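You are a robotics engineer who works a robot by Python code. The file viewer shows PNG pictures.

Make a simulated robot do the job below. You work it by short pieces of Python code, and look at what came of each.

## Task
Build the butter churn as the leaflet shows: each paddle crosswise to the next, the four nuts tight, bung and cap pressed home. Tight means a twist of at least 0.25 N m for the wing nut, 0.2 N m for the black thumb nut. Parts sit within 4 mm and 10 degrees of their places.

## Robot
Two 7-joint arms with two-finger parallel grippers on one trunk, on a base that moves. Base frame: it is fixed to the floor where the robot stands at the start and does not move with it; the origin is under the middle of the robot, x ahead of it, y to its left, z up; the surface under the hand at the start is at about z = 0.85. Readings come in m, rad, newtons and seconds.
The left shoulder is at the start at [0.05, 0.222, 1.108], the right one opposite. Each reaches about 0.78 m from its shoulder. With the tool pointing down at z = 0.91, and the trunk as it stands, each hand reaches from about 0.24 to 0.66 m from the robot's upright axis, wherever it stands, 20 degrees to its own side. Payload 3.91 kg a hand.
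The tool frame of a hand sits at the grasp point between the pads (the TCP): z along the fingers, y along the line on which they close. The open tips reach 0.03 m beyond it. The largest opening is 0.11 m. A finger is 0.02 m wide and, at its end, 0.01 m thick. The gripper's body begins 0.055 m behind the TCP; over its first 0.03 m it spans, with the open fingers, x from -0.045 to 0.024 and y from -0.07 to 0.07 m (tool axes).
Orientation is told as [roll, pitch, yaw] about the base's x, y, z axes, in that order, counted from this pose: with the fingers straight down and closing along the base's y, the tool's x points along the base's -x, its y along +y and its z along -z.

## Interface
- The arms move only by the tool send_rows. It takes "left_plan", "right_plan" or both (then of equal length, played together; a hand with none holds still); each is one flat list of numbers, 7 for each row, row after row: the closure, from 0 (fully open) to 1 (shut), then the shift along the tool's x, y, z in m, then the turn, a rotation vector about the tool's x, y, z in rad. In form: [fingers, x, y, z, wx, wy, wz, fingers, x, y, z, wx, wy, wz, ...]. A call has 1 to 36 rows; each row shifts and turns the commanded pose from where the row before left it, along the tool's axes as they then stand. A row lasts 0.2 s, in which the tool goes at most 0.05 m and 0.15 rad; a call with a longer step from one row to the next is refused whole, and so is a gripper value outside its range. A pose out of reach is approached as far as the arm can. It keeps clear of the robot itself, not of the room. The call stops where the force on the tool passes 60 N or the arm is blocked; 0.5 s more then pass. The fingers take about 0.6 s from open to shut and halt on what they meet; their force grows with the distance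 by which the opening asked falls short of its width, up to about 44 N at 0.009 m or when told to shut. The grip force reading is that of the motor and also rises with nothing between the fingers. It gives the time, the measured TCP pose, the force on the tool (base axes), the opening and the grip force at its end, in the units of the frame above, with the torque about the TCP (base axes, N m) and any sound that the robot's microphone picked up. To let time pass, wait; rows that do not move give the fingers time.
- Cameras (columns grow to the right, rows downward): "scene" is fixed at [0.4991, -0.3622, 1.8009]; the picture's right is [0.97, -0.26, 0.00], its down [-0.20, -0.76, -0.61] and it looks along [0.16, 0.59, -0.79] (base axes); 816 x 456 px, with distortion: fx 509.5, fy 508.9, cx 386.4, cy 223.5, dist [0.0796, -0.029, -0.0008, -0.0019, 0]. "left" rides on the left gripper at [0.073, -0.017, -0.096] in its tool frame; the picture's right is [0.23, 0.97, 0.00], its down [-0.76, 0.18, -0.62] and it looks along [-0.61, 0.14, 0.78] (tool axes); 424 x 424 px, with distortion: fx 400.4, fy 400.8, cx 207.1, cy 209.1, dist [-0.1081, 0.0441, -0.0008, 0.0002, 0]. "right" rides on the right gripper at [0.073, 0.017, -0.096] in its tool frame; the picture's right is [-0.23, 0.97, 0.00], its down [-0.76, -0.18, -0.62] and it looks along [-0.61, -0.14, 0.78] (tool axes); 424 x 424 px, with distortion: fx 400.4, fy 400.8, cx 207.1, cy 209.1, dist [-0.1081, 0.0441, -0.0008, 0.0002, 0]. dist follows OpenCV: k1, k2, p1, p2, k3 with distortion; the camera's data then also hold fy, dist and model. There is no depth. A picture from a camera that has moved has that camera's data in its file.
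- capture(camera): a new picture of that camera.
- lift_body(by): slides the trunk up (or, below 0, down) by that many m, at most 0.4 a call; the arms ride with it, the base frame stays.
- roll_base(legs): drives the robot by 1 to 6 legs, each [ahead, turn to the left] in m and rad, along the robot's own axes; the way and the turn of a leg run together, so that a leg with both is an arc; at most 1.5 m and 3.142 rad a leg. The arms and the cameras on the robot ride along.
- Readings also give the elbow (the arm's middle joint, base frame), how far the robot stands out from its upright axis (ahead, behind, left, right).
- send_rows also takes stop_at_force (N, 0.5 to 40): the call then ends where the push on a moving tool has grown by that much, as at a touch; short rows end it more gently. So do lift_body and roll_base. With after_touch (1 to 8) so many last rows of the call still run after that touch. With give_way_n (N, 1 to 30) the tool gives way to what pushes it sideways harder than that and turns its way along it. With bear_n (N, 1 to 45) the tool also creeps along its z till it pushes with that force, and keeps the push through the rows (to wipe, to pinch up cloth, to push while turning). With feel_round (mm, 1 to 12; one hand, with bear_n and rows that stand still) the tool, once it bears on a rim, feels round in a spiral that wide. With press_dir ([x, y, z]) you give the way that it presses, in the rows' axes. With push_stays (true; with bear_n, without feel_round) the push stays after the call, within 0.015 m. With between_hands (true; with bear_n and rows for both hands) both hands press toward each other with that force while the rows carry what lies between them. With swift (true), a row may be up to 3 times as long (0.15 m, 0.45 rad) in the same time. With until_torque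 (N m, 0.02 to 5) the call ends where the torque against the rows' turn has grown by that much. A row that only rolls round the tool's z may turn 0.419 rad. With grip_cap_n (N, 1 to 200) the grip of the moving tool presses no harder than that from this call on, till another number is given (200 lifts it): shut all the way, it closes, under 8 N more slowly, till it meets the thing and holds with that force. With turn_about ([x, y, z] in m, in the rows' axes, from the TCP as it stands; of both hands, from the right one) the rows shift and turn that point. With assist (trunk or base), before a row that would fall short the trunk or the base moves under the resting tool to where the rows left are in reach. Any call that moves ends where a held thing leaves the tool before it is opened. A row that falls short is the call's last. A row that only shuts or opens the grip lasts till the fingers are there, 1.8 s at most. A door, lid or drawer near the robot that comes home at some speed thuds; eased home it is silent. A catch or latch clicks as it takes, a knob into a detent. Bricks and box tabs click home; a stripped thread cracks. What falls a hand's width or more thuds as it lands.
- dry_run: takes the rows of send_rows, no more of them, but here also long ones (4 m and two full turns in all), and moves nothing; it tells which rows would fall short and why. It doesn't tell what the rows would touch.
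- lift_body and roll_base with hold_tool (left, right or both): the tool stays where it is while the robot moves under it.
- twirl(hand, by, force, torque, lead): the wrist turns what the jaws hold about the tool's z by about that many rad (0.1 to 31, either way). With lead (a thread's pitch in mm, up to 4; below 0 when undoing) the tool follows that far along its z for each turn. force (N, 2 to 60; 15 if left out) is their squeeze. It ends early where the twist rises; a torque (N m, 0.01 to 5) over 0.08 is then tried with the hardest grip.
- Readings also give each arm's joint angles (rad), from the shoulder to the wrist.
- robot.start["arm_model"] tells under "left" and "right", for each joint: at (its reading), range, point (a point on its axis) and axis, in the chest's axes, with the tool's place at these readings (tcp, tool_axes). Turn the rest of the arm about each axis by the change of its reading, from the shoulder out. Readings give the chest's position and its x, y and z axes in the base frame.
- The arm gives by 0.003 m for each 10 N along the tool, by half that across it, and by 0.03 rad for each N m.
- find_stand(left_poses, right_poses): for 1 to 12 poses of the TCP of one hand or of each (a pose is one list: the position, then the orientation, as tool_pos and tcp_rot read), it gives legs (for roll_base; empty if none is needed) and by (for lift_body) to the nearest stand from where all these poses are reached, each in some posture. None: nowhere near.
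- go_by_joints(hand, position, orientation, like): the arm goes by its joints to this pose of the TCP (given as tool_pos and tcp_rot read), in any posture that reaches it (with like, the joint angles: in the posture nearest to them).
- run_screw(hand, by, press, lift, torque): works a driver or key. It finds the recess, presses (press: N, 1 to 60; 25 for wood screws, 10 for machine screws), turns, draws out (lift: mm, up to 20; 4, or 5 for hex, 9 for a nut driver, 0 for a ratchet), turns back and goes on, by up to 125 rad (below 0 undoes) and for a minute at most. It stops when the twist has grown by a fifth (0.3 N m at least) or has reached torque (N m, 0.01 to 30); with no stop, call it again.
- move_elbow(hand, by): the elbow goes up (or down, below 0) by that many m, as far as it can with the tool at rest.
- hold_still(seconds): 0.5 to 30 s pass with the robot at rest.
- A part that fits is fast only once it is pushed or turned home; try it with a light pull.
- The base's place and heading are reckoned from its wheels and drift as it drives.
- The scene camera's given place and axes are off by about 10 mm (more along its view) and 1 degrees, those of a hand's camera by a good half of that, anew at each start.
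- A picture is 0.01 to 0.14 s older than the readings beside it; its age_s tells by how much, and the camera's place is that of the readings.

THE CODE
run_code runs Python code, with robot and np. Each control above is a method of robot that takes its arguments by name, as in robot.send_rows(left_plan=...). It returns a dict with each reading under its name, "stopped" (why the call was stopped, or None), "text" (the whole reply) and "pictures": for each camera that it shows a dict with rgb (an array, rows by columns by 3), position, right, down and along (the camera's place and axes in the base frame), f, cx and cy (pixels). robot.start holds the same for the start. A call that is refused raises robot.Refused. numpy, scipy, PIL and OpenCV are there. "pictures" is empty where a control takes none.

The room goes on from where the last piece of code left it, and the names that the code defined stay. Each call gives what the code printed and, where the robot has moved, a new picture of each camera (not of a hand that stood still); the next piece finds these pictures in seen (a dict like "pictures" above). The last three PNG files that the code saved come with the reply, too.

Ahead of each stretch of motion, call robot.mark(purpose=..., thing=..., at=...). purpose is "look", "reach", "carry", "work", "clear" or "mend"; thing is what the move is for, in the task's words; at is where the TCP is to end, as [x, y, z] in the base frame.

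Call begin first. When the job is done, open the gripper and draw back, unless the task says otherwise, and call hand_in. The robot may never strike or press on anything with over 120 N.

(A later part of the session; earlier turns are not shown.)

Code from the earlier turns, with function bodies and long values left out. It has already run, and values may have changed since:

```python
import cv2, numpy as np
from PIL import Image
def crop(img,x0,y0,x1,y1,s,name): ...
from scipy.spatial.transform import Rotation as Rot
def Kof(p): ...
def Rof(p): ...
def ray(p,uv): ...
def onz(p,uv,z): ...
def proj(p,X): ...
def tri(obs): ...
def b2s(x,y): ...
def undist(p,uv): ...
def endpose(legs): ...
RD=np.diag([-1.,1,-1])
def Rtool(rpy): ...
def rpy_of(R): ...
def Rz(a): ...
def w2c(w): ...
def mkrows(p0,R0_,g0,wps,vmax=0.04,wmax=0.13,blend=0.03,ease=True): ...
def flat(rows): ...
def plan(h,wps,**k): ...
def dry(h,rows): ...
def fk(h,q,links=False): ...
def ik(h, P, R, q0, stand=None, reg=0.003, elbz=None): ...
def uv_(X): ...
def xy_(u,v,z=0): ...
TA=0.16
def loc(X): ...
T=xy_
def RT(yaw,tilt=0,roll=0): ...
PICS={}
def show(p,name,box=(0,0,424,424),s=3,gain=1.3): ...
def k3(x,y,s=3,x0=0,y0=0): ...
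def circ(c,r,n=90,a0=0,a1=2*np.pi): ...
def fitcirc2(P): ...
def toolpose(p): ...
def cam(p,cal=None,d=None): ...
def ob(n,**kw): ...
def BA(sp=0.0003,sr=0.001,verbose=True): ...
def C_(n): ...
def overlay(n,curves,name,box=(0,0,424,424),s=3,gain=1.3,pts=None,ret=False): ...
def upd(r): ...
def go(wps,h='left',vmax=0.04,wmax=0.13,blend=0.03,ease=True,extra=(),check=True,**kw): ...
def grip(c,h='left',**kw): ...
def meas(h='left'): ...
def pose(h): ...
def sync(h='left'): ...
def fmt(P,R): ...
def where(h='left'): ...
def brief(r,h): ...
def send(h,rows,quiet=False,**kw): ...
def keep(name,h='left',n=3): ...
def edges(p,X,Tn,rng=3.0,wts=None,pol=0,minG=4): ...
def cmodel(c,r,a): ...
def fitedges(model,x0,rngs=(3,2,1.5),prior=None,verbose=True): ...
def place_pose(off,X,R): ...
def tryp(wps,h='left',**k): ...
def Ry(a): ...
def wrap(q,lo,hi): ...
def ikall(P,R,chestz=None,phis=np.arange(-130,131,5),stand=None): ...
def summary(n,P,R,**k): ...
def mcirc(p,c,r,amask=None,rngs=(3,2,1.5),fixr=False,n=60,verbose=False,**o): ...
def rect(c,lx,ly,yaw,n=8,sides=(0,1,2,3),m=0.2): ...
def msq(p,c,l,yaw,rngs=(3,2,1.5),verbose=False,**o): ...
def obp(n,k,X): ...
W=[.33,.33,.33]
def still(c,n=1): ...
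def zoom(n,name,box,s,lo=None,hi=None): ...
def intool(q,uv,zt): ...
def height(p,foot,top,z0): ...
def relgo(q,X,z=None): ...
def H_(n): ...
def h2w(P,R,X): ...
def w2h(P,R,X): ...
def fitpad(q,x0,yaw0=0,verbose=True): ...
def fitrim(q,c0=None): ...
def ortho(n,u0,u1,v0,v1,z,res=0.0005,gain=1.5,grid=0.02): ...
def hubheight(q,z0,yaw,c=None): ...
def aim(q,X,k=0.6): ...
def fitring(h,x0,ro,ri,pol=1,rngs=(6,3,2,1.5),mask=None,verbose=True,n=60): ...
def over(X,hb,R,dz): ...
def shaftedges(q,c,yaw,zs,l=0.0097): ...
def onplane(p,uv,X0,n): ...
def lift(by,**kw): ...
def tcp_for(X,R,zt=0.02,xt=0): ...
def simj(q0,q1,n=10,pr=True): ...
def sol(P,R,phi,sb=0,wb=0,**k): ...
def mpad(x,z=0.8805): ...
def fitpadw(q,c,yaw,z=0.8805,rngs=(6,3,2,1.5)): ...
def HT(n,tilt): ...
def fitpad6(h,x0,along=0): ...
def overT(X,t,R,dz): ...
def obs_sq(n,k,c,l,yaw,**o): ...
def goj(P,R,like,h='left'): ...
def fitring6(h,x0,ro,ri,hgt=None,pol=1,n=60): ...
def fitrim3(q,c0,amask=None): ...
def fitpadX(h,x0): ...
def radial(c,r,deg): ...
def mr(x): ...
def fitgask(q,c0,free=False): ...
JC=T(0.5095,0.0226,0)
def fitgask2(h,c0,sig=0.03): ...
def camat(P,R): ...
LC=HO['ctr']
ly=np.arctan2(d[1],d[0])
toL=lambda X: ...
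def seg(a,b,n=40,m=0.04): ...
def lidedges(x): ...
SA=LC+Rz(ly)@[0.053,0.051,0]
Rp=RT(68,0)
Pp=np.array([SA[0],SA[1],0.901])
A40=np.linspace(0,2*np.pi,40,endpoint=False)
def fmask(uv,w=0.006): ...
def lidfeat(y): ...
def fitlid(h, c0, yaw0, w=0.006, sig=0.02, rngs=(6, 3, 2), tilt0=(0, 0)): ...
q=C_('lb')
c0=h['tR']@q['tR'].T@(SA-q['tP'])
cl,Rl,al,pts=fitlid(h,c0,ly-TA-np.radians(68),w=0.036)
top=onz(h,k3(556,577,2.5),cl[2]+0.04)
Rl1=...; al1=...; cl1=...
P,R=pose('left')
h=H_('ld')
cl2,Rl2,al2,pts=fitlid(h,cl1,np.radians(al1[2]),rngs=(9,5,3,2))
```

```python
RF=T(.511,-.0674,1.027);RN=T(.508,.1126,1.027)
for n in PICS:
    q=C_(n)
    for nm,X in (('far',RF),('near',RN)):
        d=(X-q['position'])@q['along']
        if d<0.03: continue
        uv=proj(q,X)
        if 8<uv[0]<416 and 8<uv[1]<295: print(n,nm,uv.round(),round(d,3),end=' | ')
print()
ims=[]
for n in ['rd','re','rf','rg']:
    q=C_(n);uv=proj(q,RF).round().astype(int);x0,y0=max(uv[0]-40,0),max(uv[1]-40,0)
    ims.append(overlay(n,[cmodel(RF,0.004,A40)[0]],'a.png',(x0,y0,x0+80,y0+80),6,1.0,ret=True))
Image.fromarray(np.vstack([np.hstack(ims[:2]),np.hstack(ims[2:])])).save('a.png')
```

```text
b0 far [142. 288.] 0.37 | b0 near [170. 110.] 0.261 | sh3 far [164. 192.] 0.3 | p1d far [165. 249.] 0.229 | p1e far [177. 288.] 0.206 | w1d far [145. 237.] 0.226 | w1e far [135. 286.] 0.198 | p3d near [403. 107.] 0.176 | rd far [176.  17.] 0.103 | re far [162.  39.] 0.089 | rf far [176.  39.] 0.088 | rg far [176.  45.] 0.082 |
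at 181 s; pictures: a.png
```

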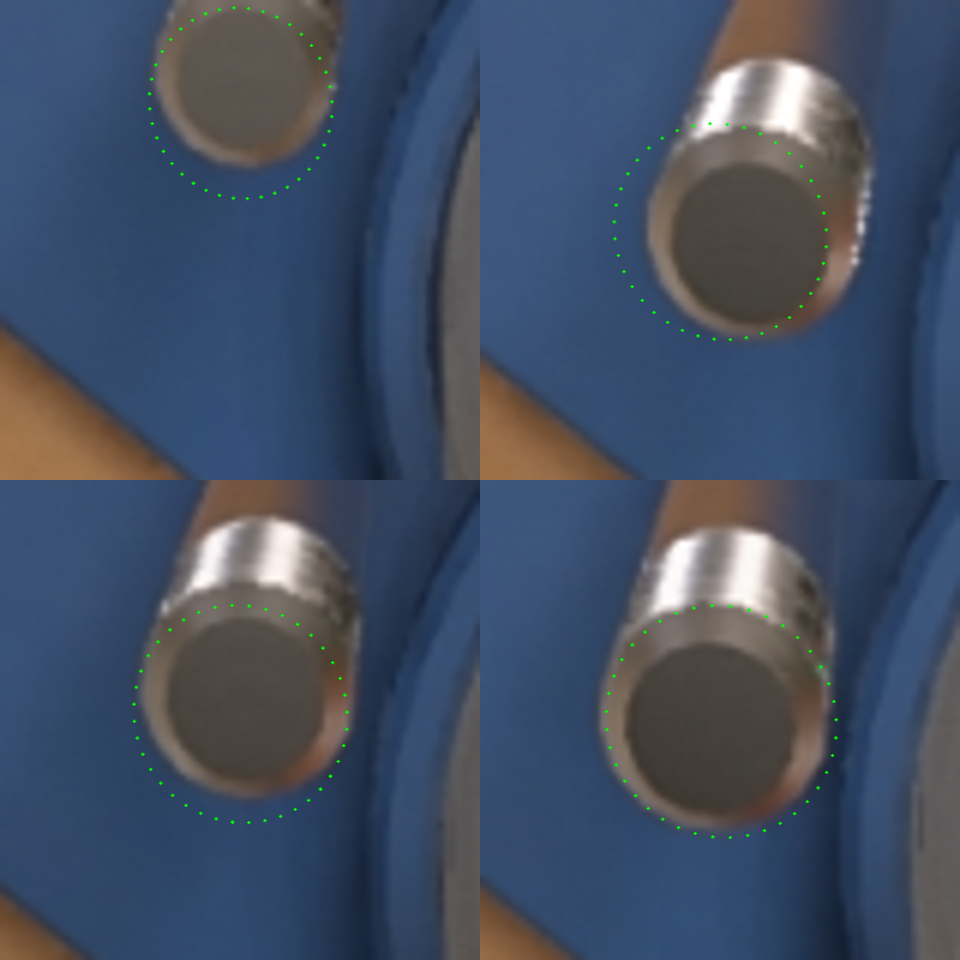

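```python
Lr=[]
for n,(x,y) in zip(['rd','re','rf','rg'],[(246,78),(750-480,243),(246,700-480),(709-480,728-480)]):
    q=C_(n);uv=proj(q,RF).round().astype(int);x0,y0=max(uv[0]-40,0),max(uv[1]-40,0)
    c=onz(q,k3(x,y,6,x0,y0),1.027);c,r_,pts=mcirc(q,c,0.003,wts=W,pol=1,minG=1.5);print(n,uv_(c),r_);Lr.append(c)
print('mean',uv_(np.mean(Lr,0)))
# base plate edges
for n in ['rd','re','rf','rg','b1','b2','sh4','p3e','p2e','w2f','w2g']:
    q=C_(n)
    def m(x):
        c=np.array([x[0],x[1],0.862]);X,Tn=rect(c,0.15,0.22,x[2]*10,n=60,m=0.02);return X,Tn
    X,Tn=m([JC[0],JC[1],(TA+0.012)/10])
ims=[overlay(n,[rect([JC[0],JC[1],.862],0.15,0.22,TA+0.012,n=60,m=0.02)[0]],'a.png',(0,0,424,320),1.5,1.0,ret=True) for n in ['b0','rg','p3d','p2e']]
Image.fromarray(np.vstack([np.hstack(ims[:2]),np.hstack(ims[2:])])).save('a.png')
```

```text
rd [ 0.5102 -0.0679  1.027 ] 0.0029412016370834056
re [ 0.5106 -0.0663  1.027 ] 0.0029985205162485953
rf [ 0.5105 -0.0676  1.027 ] 0.0029894859461929435
rg [ 0.5114 -0.0675  1.027 ] 0.002974304901038981
mean [ 0.5107 -0.0674  1.027 ]
at 181 s; pictures: a.png
```

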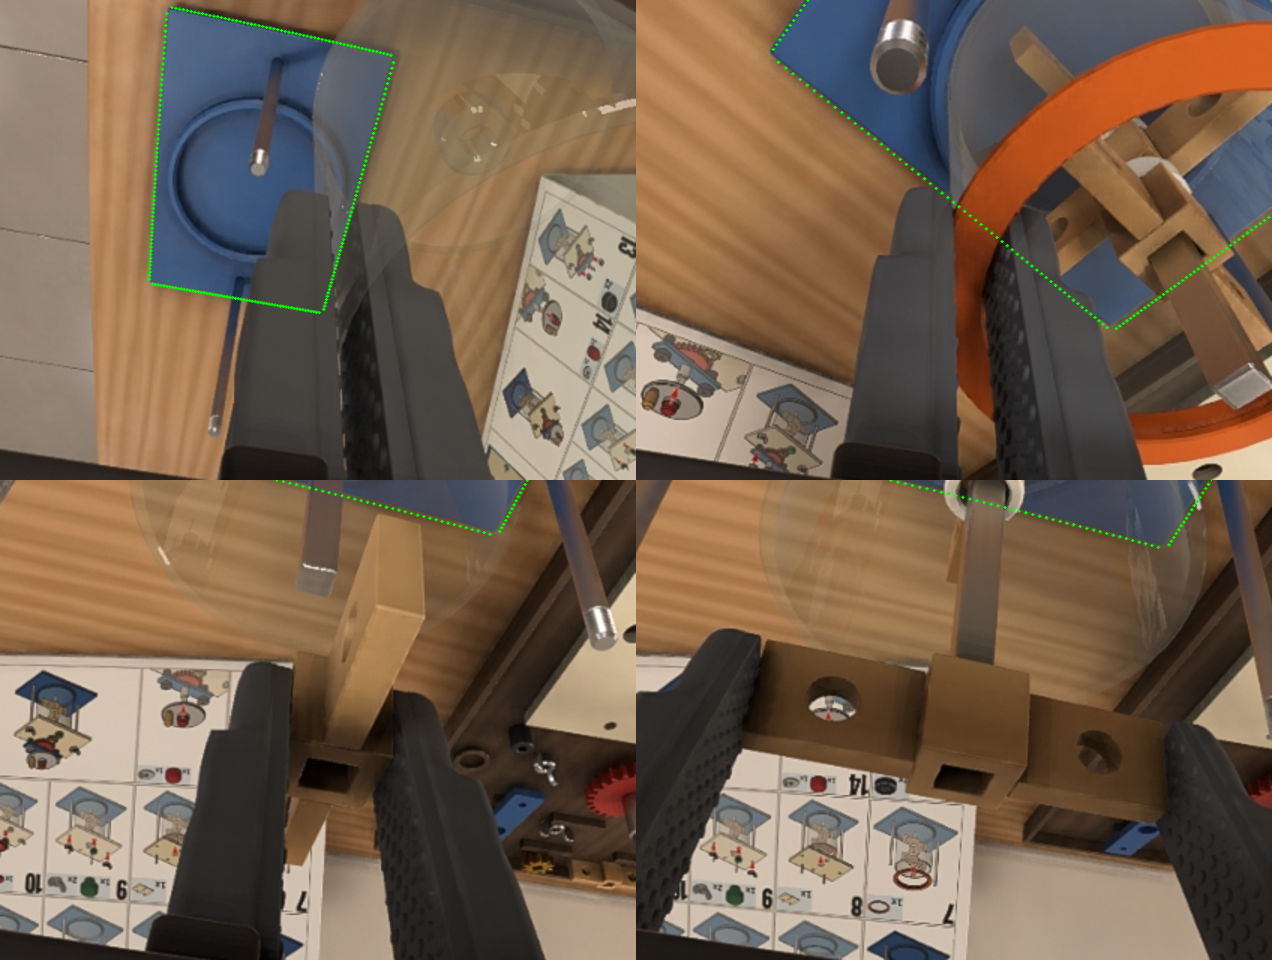

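```python
def fitbase(q,x0=None,mask=None,rngs=(4,3,2)):
    x0=[JC[0],JC[1],(TA+0.012)/10] if x0 is None else x0
    f=lambda x:rect(np.array([x[0],x[1],0.862]),0.15,0.22,x[2]*10,n=100,m=0.02)
    uv=proj(q,f(x0)[0]);k=(uv[:,0]>3)&(uv[:,0]<420)&(uv[:,1]>3)&(uv[:,1]<290+0.12*uv[:,0])&(((f(x0)[0]-q['position'])@q['along'])>0.05)
    if mask is not None: k&=mask(uv)
    x,pts=fitedges(lambda x:[(q,f(x)[0][k],f(x)[1][k],dict(wts=[1,0,-1],pol=1,minG=6))],x0,rngs=rngs,verbose=False)
    return x,pts
for n in ['rd','re','rf','rg','b0','sh3','p1d','w1d','p1e','w1e']:
    try:
        x,pts=fitbase(C_(n));print(n,uv_([x[0],x[1],0]),np.degrees(x[2]*10-TA).round(2),len(pts))
    except Exception as e: print(n,e)
```

```text
rd [0.5071 0.0211 0.    ] 0.95 79
re [0.5076 0.0224 0.    ] 1.05 108
rf [0.5076 0.0208 0.    ] 1.0 114
rg [0.5083 0.0213 0.    ] 1.0 104
b0 [0.5098 0.0232 0.    ] 0.78 307
sh3 [0.5097 0.0236 0.    ] 1.26 188
p1d [0.5096 0.0234 0.    ] 0.91 139
w1d [0.5082 0.0243 0.    ] 0.68 164
p1e [0.5098 0.0248 0.    ] 1.01 135
w1e [0.5079 0.0243 0.    ] 1.34 172
at 181 s; pictures: none, as the robot has not moved
```

```python
RF=T(.5107,-.0674,1.027);BY=TA+np.radians(1.0);RN=RF+Rz(BY)@[0,0.18,0]
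psi=-89.0-al2[2];Rt=RT(psi,0);print(psi)
hA=cl2+Rz(np.radians(al2[2]))@[0.037,-0.051,0]
Pt=RF+[0,0,0.010+0.009]-Rt@(RD.T@hA);print(uv_(Pt))
P,R=pose('left')
robot.mark(purpose='carry',thing='lid',at=list(Pt-[0,0,0.034]))
r=go([(T(.652,.305,1.09),RT(58,0),1.0),(T(.585,.07,1.10),RT(0,0),1.0),(Pt+[0,0,0.018],Rt,1.0,0.03),(Pt,Rt,1.0,0.008)],vmax=0.035,wmax=0.11)
keep('le');h=H_('le');cl3,Rl3,al3,pts=fitlid(h,cl2,np.radians(al2[2]),rngs=(9,5,3,2));print(cl3,al3)
overlay('le',[cmodel(RF,0.003,A40)[0],rect([JC[0],JC[1],.862],0.15,0.22,BY,n=60,m=0.02)[0]],'a.png',s=2.5,gain=1.0,pts=pts)
```

```text
-25.128073128855064
[ 0.5606 -0.0295  1.0767]
t=185.5 left F [-0.7 -0.2 -3.7] T [-0.2  -0.2  -0.02] w 0.0051 gf 43.8 elb [0.56 0.26 1.22] q [1.682, 0.649, -1.506, 1.148, 1.597, -1.717, 1.183] chest z 1.1918 stopped: None
   cmd  [ 0.5606 -0.0295  1.0767] roll 0.00 tilt -0.00 yaw -25.13
   read [ 0.5623 -0.0304  1.0768] roll -0.52 tilt 0.29 yaw -24.98
   cam  [ 0.5625 -0.0303  1.0757] roll -0.53 tilt 0.27 yaw -24.99
   fit n=140 med|e|=0.17
[ 0.0004  0.0001 -0.0308] [ -0.6785  -0.383  -62.439 ]
at 185 s; pictures: scene, left, a.png
```

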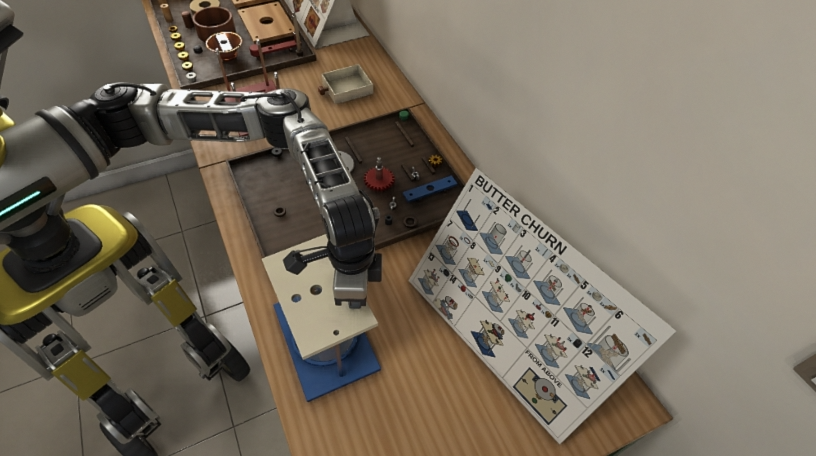

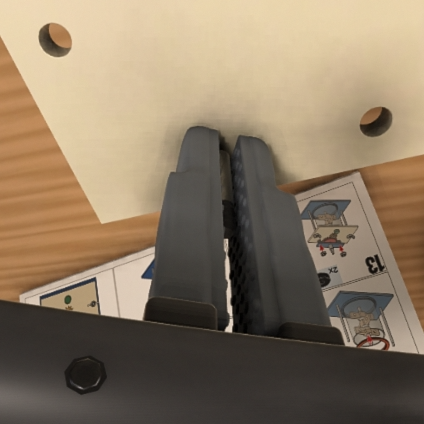

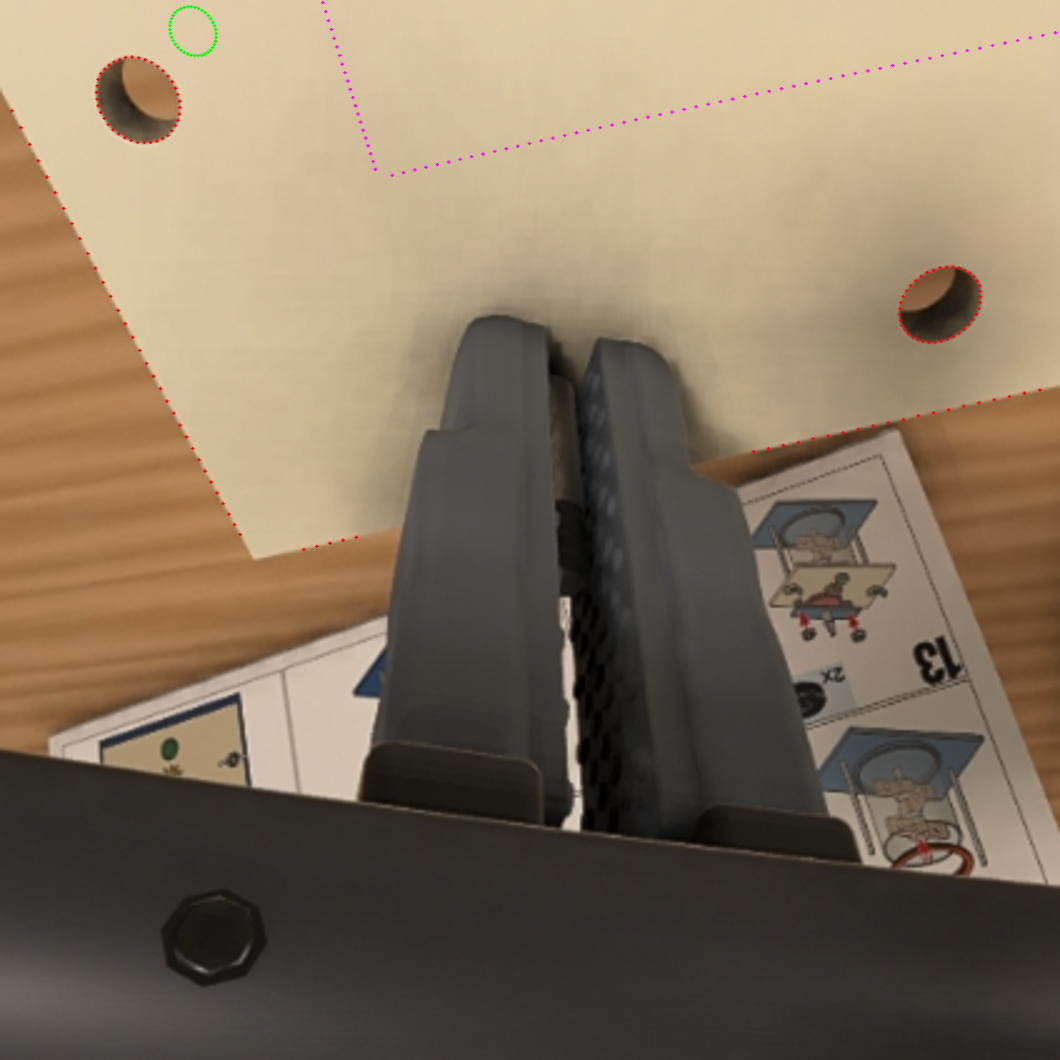

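```python
def lidworld(n,cl,Rl,pr=True):
    q=C_(n);M=q['tR']@RD.T;o=np.array([0.053,0.051,0]);Rw=M@Rl
    f=lambda X:q['tP']+M@cl+Rw@(np.array(X)-o)
    if pr: print(n,'A',uv_(f([.09,0,0])),'B',uv_(f([-.09,0,0])),'normal',np.degrees(uv_(Rw[:,2]))[:2].round(2),'yaw',np.degrees(np.arctan2(Rw[1,0],Rw[0,0])-TA).round(2))
    return f,Rw
lidworld('lb',cl,Rl);lidworld('lc',cl1,Rl1);lidworld('ld',cl2,Rl2);f,Rw=lidworld('le',cl3,Rl3)
print(uv_(RF),uv_(RN))
h=H_('le');hA=cl3+Rl3@[0.037,-0.051,0]
ims=[overlay(h,[cmodel(hA,0.0047,A40)[0],cmodel(hA-[0,0,t],0.0047,A40)[0]],'a.png',(25,10,90,75),8,1.0,ret=True) for t in (0.008,0.010)]
Image.fromarray(np.hstack(ims)).save('a.png')
```

```text
lb A [0.7048 0.2926 0.8677] B [0.5253 0.2793 0.8665] normal [-0.41  0.38] yaw 4.23
lc A [0.7043 0.2923 0.8683] B [0.5248 0.2794 0.8674] normal [-0.35  0.76] yaw 4.1
ld A [0.7054 0.2942 0.9372] B [0.5259 0.2809 0.9349] normal [-0.76  0.49] yaw 4.22
le A [ 0.5136 -0.07    1.0457] B [0.5056 0.1098 1.0414] normal [-0.08  1.37] yaw -87.43
[ 0.5107 -0.0674  1.027 ] [0.5076 0.1126 1.027 ]
at 185 s; pictures: a.png
```

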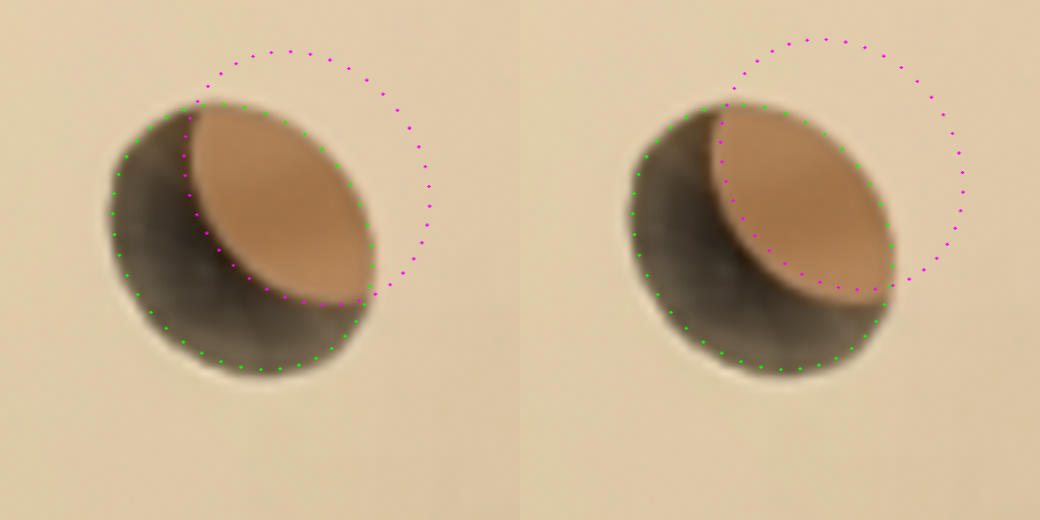

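```python
def relmove(n,Xnow,Xto,drot):
    """commanded pose that turns the held part by drot (base axes) about its point Xnow and brings that point to Xto"""
    q=C_(n);P,R=pose('left');D=Rot.from_rotvec(drot).as_matrix()
    Pn=np.array(Xto)+D@(q['tP']-Xnow)
    return P+(Pn-q['tP']),D@R
# normal (u,v) change in degrees -> rotation vector
dn=np.radians([0.48,-1.7]);drot=T(-dn[1],dn[0],np.radians(-1.57))
Xn=f([.09,0,0]);Pn,Rn=relmove('le',Xn,RF+[0,0,0.0085+0.001+0.0025],drot)
P,R=pose('left')
r=go([(Pn+[0,0,0.006],Rn,1.0,0.004),(Pn,Rn,1.0,0.003)],blend=0,ease=False,wmax=0.015,stop_at_force=4)
keep('lf');h=H_('lf');cl4,Rl4,al4,pts=fitlid(h,cl3,np.radians(al3[2]),rngs=(5,3,2));print(cl4,al4)
f,Rw=lidworld('lf',cl4,Rl4)
hA=cl4+Rl4@[0.037,-0.051,0]
ims=[overlay('lf',[cmodel(RF,0.003,A40)[0],cmodel(RF-[0,0,0.001],0.004,A40)[0]],'a.png',(25,5,95,75),8,1.2,ret=True),overlay('lf',[],'a.png',(25,5,95,75),8,1.2,ret=True)]
Image.fromarray(np.hstack(ims)).save('a.png')
```

```text
t=186.8 left F [-0.1  0.1 -3.5] T [-0.2  -0.2   0.04] w 0.0051 gf 44.2 elb [0.55 0.25 1.22] q [1.67, 0.635, -1.51, 1.126, 1.602, -1.733, 1.152] chest z 1.1918 stopped: None
   cmd  [ 0.559  -0.0292  1.0707] roll 1.32 tilt -1.17 yaw -26.68
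   read [ 0.5621 -0.0291  1.0693] roll 0.86 tilt -1.09 yaw -26.18
   cam  [ 0.5612 -0.0279  1.0687] roll 0.76 tilt -1.05 yaw -26.30
   fit n=139 med|e|=0.15
[ 0.0004 -0.     -0.0309] [ -0.2934  -0.606  -62.2134]
lf A [ 0.5112 -0.0658  1.0376] B [0.5066 0.1141 1.0396] normal [ 0.19 -0.61] yaw -88.53
at 187 s; pictures: scene, left, a.png
```

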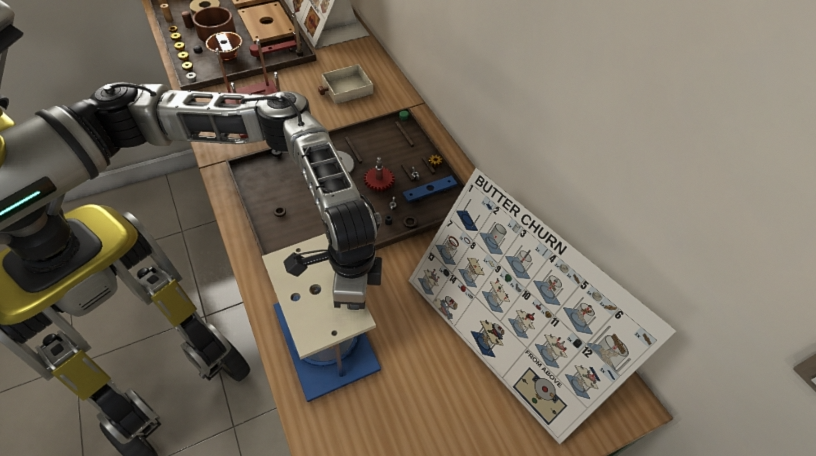

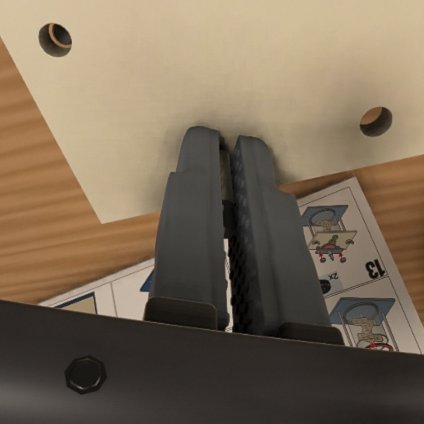

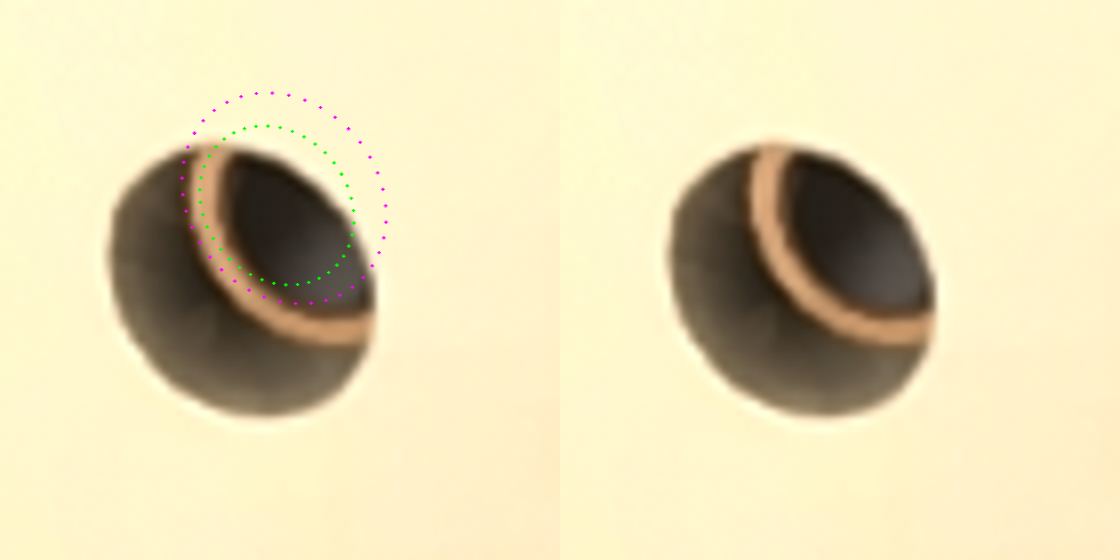

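```python
q=C_('lf');XA=f([.09,0,0])
vd=XA-q['position'];a0=np.arctan2(vd[1],vd[0]);print('view dir',np.degrees(a0-TA),'obliq',np.degrees(np.arctan2(np.linalg.norm(vd[:2]),-vd[2])))
arc=a0+np.radians(np.linspace(-55,55,25))
nrm=Rw[:,2]
x,pts=fitedges(lambda x:[(q,*cmodel(XA-nrm*x[0],0.0047,arc),dict(wts=W,pol=-1))],[0.0085],rngs=(2,1.5));tl_=x[0];print('thick',x)
for zr in (1.025,1.026,1.027):
    x,pts=fitedges(lambda x:[(q,*cmodel([x[0],x[1],zr],0.004,arc),dict(wts=W,pol=1))],(XA-nrm*tl_)[:2]+0.0003*np.array([np.cos(a0),np.sin(a0)]),rngs=(3,2,1.5));print(zr,'rod',uv_([x[0],x[1],zr]),'hole bottom',uv_(XA-nrm*tl_),'diff',uv_([x[0],x[1],zr]-(XA-nrm*tl_)))
```

```text
view dir -67.89459106714183 obliq 23.333743974108497
   fit n=25 med|e|=0.16
thick [0.0091]
   fit n=25 med|e|=0.11
1.025 rod [ 0.5118 -0.0667  1.025 ] hole bottom [ 0.5112 -0.0657  1.0285] diff [ 0.0006 -0.001  -0.0035]
   fit n=25 med|e|=0.09
1.026 rod [ 0.5117 -0.0663  1.026 ] hole bottom [ 0.5112 -0.0657  1.0285] diff [ 0.0005 -0.0006 -0.0025]
   fit n=25 med|e|=0.09
1.027 rod [ 0.5115 -0.0659  1.027 ] hole bottom [ 0.5112 -0.0657  1.0285] diff [ 0.0003 -0.0002 -0.0015]
at 187 s; pictures: none, as the robot has not moved
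```

```python
P,R=pose('left')
P1,R1_=relmove('lf',XA,XA+T(0.0005,-0.0006,-0.001),T(0,0,np.radians(-0.45)))
dn=np.radians([0.2,0.9]);P2,R2_=relmove('lf',XA,XA+T(0.0005,-0.0006,-0.020),T(-dn[1],dn[0],np.radians(-0.45)))
r=go([(P1,R1_,1.0,0.001),(P1+[0,0,-0.009],R1_,1.0,0.002),(P2,R2_,1.0,0.004),(P2+[0,0,-0.012],R2_,1.0,0.003)],blend=0,ease=False,stop_at_force=5)
keep('lg');h=H_('lg');cl5,Rl5,al5,pts=fitlid(h,cl4,np.radians(al4[2]),rngs=(5,3,2));print(cl5,al5)
f,Rw=lidworld('lg',cl5,Rl5)
show(PICS['lg'],'a.png',s=2.5,gain=1.0)
```

```text
t=189.2 left F [ 0.7 -1.1 -2.3] T [-0.29 -0.16  0.03] w 0.0051 gf 44.4 elb [0.55 0.26 1.21] q [1.644, 0.646, -1.504, 1.147, 1.585, -1.703, 1.15] chest z 1.1917 stopped: stopped in row 9 (left hand): the force on the tool changed by as much as was asked; the commanded pose now lies on the row's line, as far along as the tool got
    stopped in row 9 (left hand): the force on the tool changed by as much as was asked; the commanded pose now lies on the row's line, as far along as the tool got
   cmd  [ 0.5612 -0.0294  1.056 ] roll 0.33 tilt -0.58 yaw -27.01
   read [ 0.5611 -0.0293  1.0561] roll 0.29 tilt -0.63 yaw -27.04
   cam  [ 0.5614 -0.0295  1.0559] roll 0.37 tilt -0.53 yaw -26.97
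   fit n=134 med|e|=0.14
[ 0.0004 -0.     -0.0308] [ -0.5091  -0.5217 -62.4483]
lg A [ 0.5109 -0.0669  1.0252] B [0.5091 0.1131 1.0248] normal [0.07 0.12] yaw -89.42
at 189 s; pictures: scene, left, a.png
```

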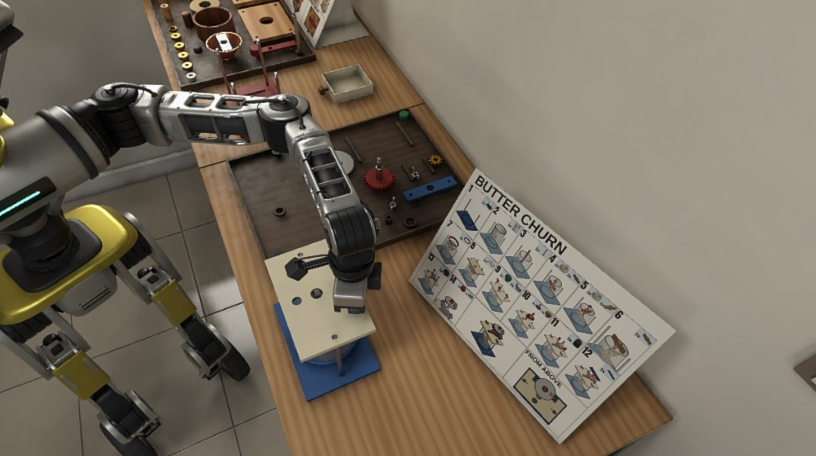

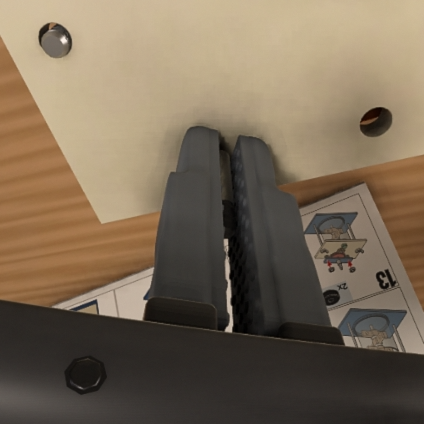

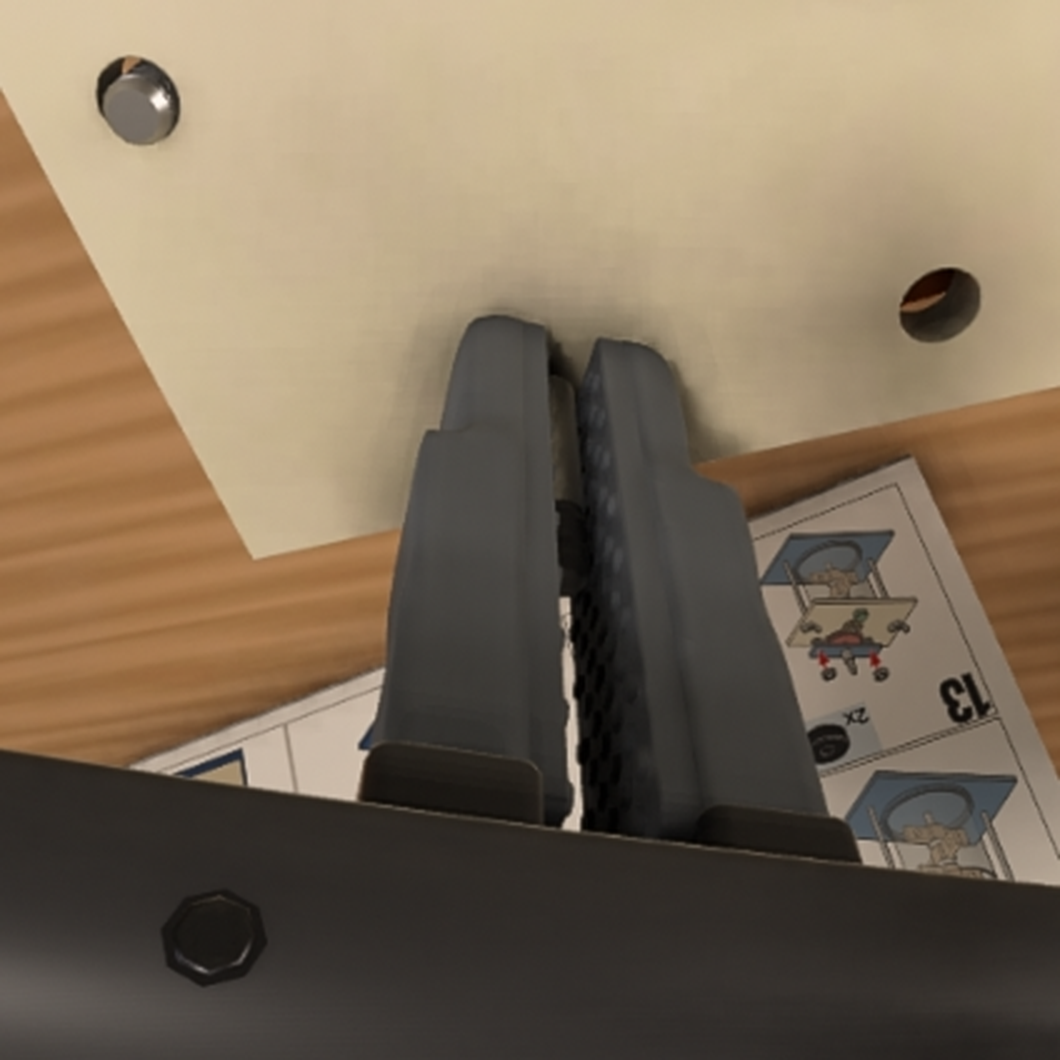

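```python
P,R=pose('left')
r=go([(P+T(0.0002,-0.0003,-0.020),R,1.0,0.004)],blend=0,ease=False,stop_at_force=9)
keep('lh');h=H_('lh');cl6,Rl6,al6,pts=fitlid(h,cl5,np.radians(al5[2]),rngs=(5,3,2));print(cl6,al6)
f,Rw=lidworld('lh',cl6,Rl6)
show(robot.capture(camera='scene')['pictures']['scene'],'a.png',(250,220,400,400),6,1.0)
```

```text
t=190.4 left F [ 1.3  0.1 -4.6] T [-0.19 -0.24 -0.03] w 0.0051 gf 44.0 elb [0.56 0.26 1.21] q [1.639, 0.646, -1.501, 1.145, 1.583, -1.705, 1.147] chest z 1.1917 stopped: stopped in row 3 (left hand): the force on the tool changed by as much as was asked; the commanded pose now lies on the row's line, as far along as the tool got
    stopped in row 3 (left hand): the force on the tool changed by as much as was asked; the commanded pose now lies on the row's line, as far along as the tool got
   cmd  [ 0.5614 -0.0296  1.056 ] roll 0.33 tilt -0.84 yaw -26.86
   read [ 0.562  -0.0295  1.0552] roll 0.29 tilt -0.92 yaw -26.87
   cam  [ 0.5608 -0.0296  1.0568] roll 0.37 tilt -0.77 yaw -26.86
   fit n=130 med|e|=0.12
[ 0.0004  0.     -0.0308] [ -0.5905  -0.523  -62.4763]
lh A [ 0.5103 -0.067   1.0262] B [0.5082 0.113  1.026 ] normal [0.32 0.09] yaw -89.33
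at 190 s; pictures: scene, a.png
```

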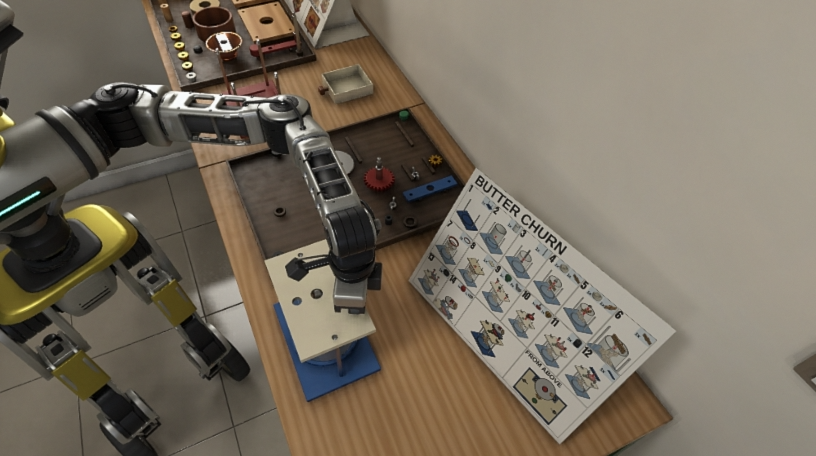

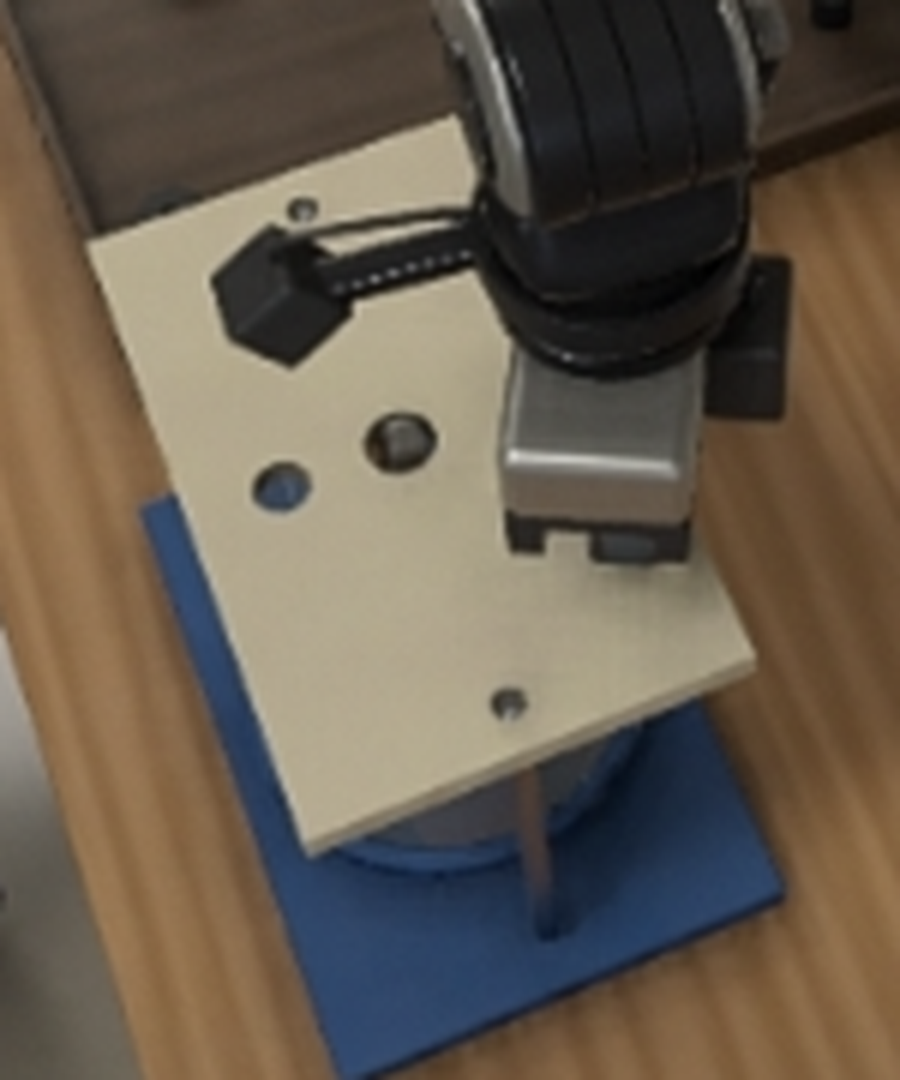

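```python
ims=[]
for n,(c_,R_) in (('lg',(cl5,Rl5)),('lh',(cl6,Rl6))):
    q=C_(n);f,Rw=lidworld(n,c_,R_);XA=f([.09,0,0])
    c=onz(q,k3(136,110,2.5),1.027);c,r_,pts=mcirc(q,c,0.003,wts=W,pol=0,minG=1.5);print('rod',uv_(c),r_,'diff',uv_(c-XA))
    ims.append(overlay(n,[cmodel(c,0.003,A40)[0],cmodel(XA,0.0047,A40)[0]],'a.png',(25,10,85,70),9,1.2,ret=True))
Image.fromarray(np.hstack(ims)).save('a.png')
show(PICS['p3d'],'b.png',(350,0,424,130),8,1.2)
show(PICS['w1e'],'c.png',(110,180,190,300),8,1.2)
```

```text
lg A [ 0.5109 -0.0669  1.0252] B [0.5091 0.1131 1.0248] normal [0.07 0.12] yaw -89.42
rod [ 0.5119 -0.0668  1.027 ] 0.003953354493718568 diff [0.001  0.     0.0018]
lh A [ 0.5103 -0.067   1.0262] B [0.5082 0.113  1.026 ] normal [0.32 0.09] yaw -89.33
rod [ 0.512  -0.0681  1.027 ] 0.0037582857523522236 diff [ 0.0017 -0.0011  0.0008]
at 190 s; pictures: a.png, b.png, c.png
```

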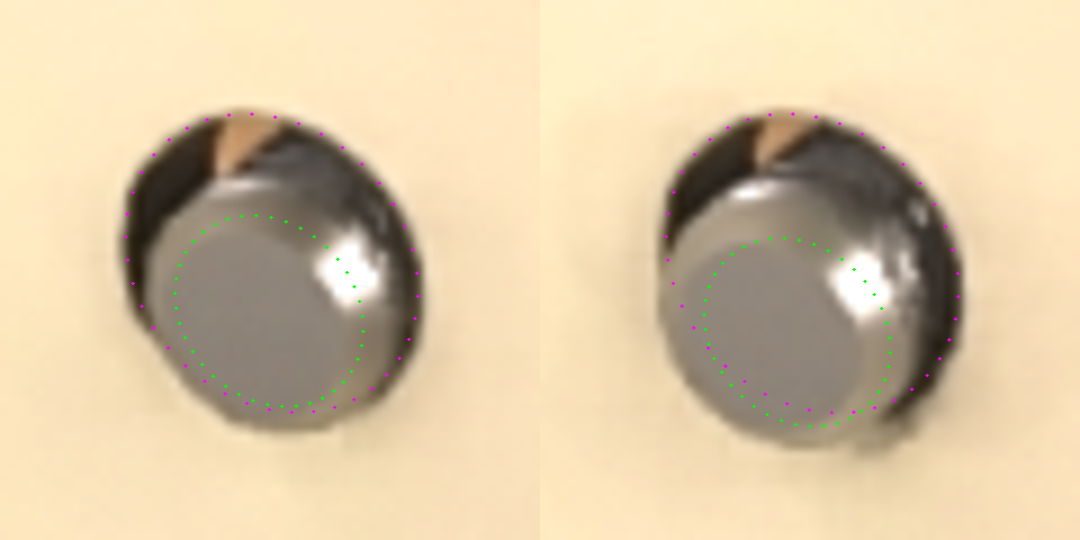

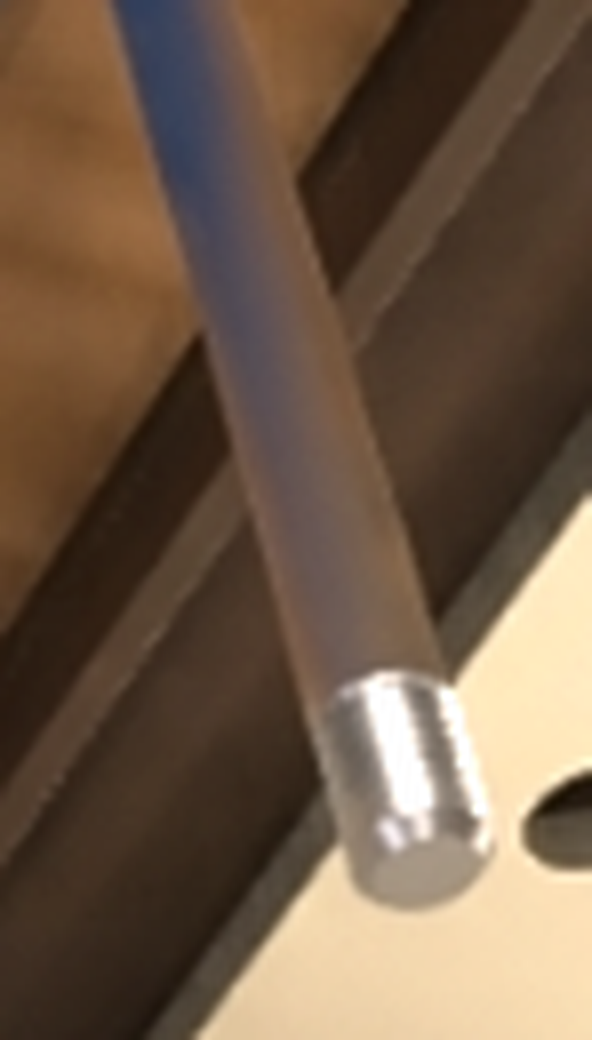

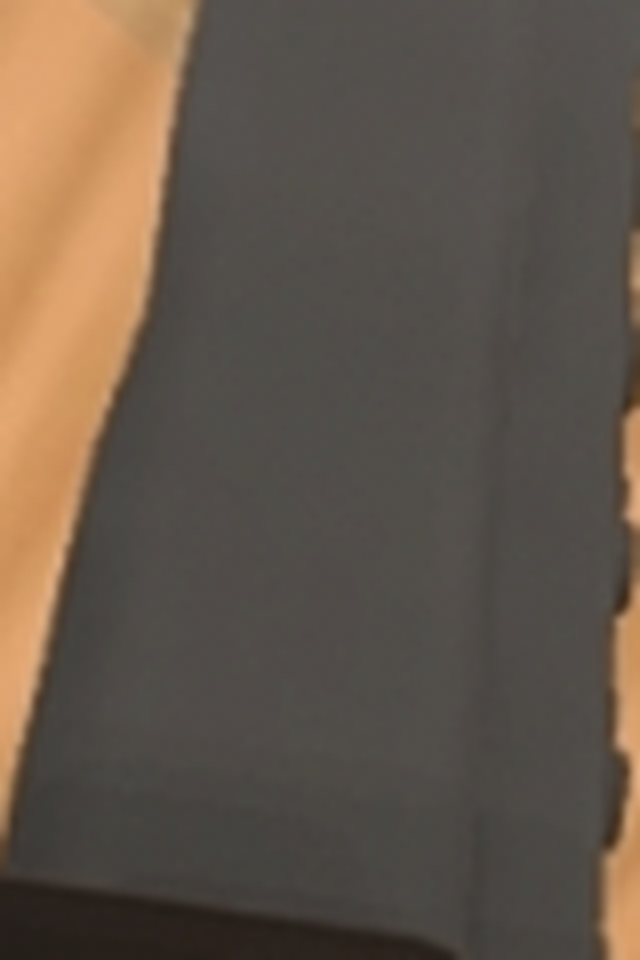

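```python
f,Rw=lidworld('lh',cl6,Rl6);XA=f([.09,0,0])
P1,R1_=relmove('lh',XA,XA+T(0.0009,-0.0001,0.0005),T(0,0,np.radians(0.35)))
r=go([(P1,R1_,1.0,0.001),(P1+[0,0,-0.004],R1_,1.0,0.002),(P1+[0,0,-0.021],R1_,1.0,0.004)],blend=0,ease=False,stop_at_force=6)
keep('li');h=H_('li');cl7,Rl7,al7,pts=fitlid(h,cl6,np.radians(al6[2]),rngs=(5,3,2));print(cl7,al7)
f,Rw=lidworld('li',cl7,Rl7)
show(PICS['li'],'a.png',(15,5,95,85),8,1.1)
```

```text
lh A [ 0.5103 -0.067   1.0262] B [0.5082 0.113  1.026 ] normal [0.32 0.09] yaw -89.33
t=192.4 left F [-0.1  0.1 -2.2] T [-0.16 -0.06  0.  ] w 0.0051 gf 44.3 elb [0.56 0.26 1.2 ] q [1.618, 0.646, -1.497, 1.136, 1.578, -1.689, 1.138] chest z 1.1917 stopped: stopped in row 7 (left hand): the force on the tool changed by as much as was asked; the commanded pose now lies on the row's line, as far along as the tool got
    stopped in row 7 (left hand): the force on the tool changed by as much as was asked; the commanded pose now lies on the row's line, as far along as the tool got
   cmd  [ 0.5627 -0.0308  1.0462] roll 0.18 tilt -0.96 yaw -27.02
   read [ 0.5621 -0.0308  1.0464] roll 0.23 tilt -0.97 yaw -27.04
   cam  [ 0.5633 -0.0308  1.0461] roll 0.13 tilt -0.95 yaw -26.99
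   fit n=128 med|e|=0.10
[ 0.0004 -0.     -0.0308] [ -0.4967  -0.5712 -62.4597]
li A [ 0.5125 -0.0682  1.0158] B [0.5108 0.1118 1.0153] normal [0.5  0.16] yaw -89.45
at 192 s; pictures: scene, left, a.png
```

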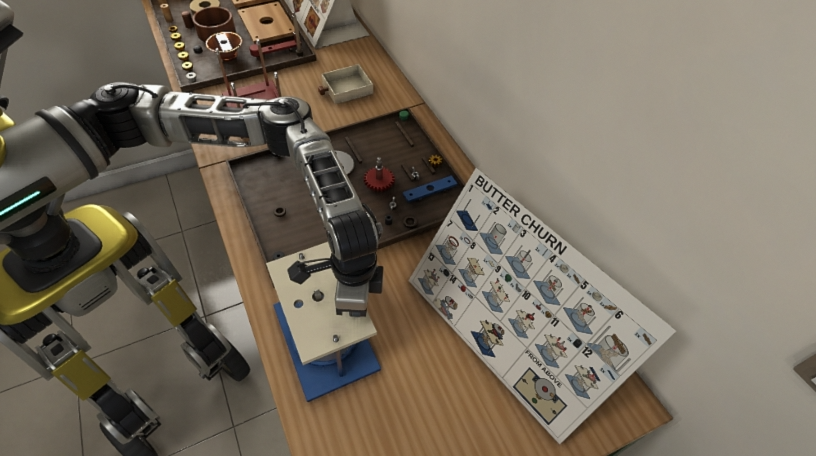

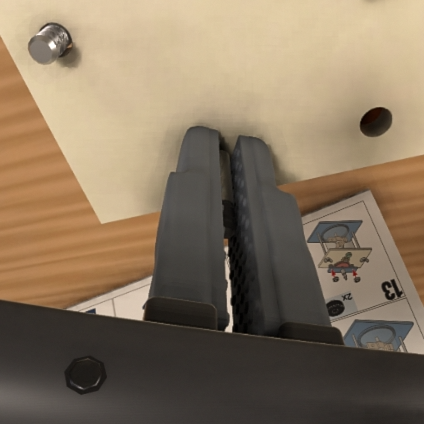

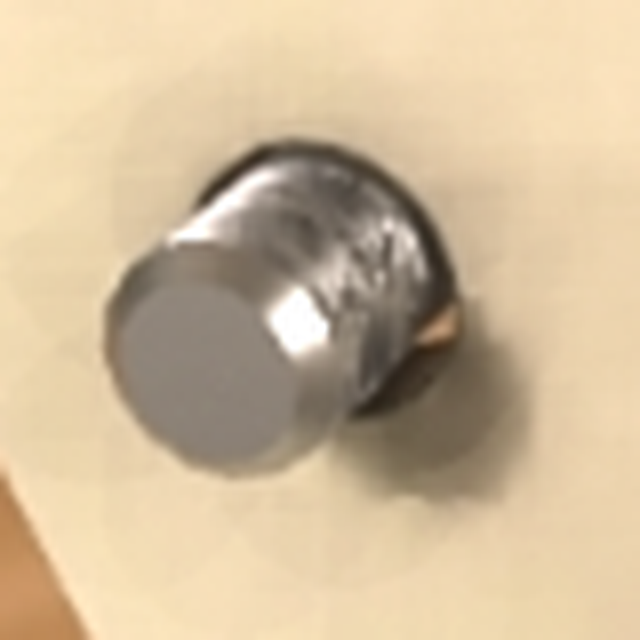

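```python
WN2=T(.7704,.2752,.8676);WN1=T(.8639,.3448,.867)
ims=[]
for n in PICS:
    q=C_(n)
    for nm,X in (('wn2',WN2),('wn1',WN1)):
        d=(X-q['position'])@q['along']
        if d<0.03 or d>0.36: continue
        uv=proj(q,X)
        if 12<uv[0]<412 and 12<uv[1]<295:
            print(n,nm,uv.round(),round(d,3));hw=int(0.03*400/d)
            im=cv2.getRectSubPix(q['rgb'],(2*hw,2*hw),(float(uv[0]),float(uv[1])))
            im=cv2.resize(np.clip(im*1.4,0,255).astype(np.uint8),(300,300),interpolation=cv2.INTER_CUBIC);cv2.putText(im,n+' '+nm,(4,16),0,0.6,(0,255,0),1);ims.append(im)
ims=ims[:16]
while len(ims)%4: ims.append(np.zeros((300,300,3),np.uint8))
Image.fromarray(np.vstack([np.hstack(ims[i:i+4]) for i in range(0,len(ims),4)])).save('a.png')
```

```text
s2 wn1 [89. 65.] 0.286
jar_g wn1 [ 63. 105.] 0.225
p3_0 wn2 [278.  47.] 0.209
p3_0 wn1 [268. 181.] 0.305
la wn2 [ 48. 191.] 0.318
at 192 s; pictures: a.png
```

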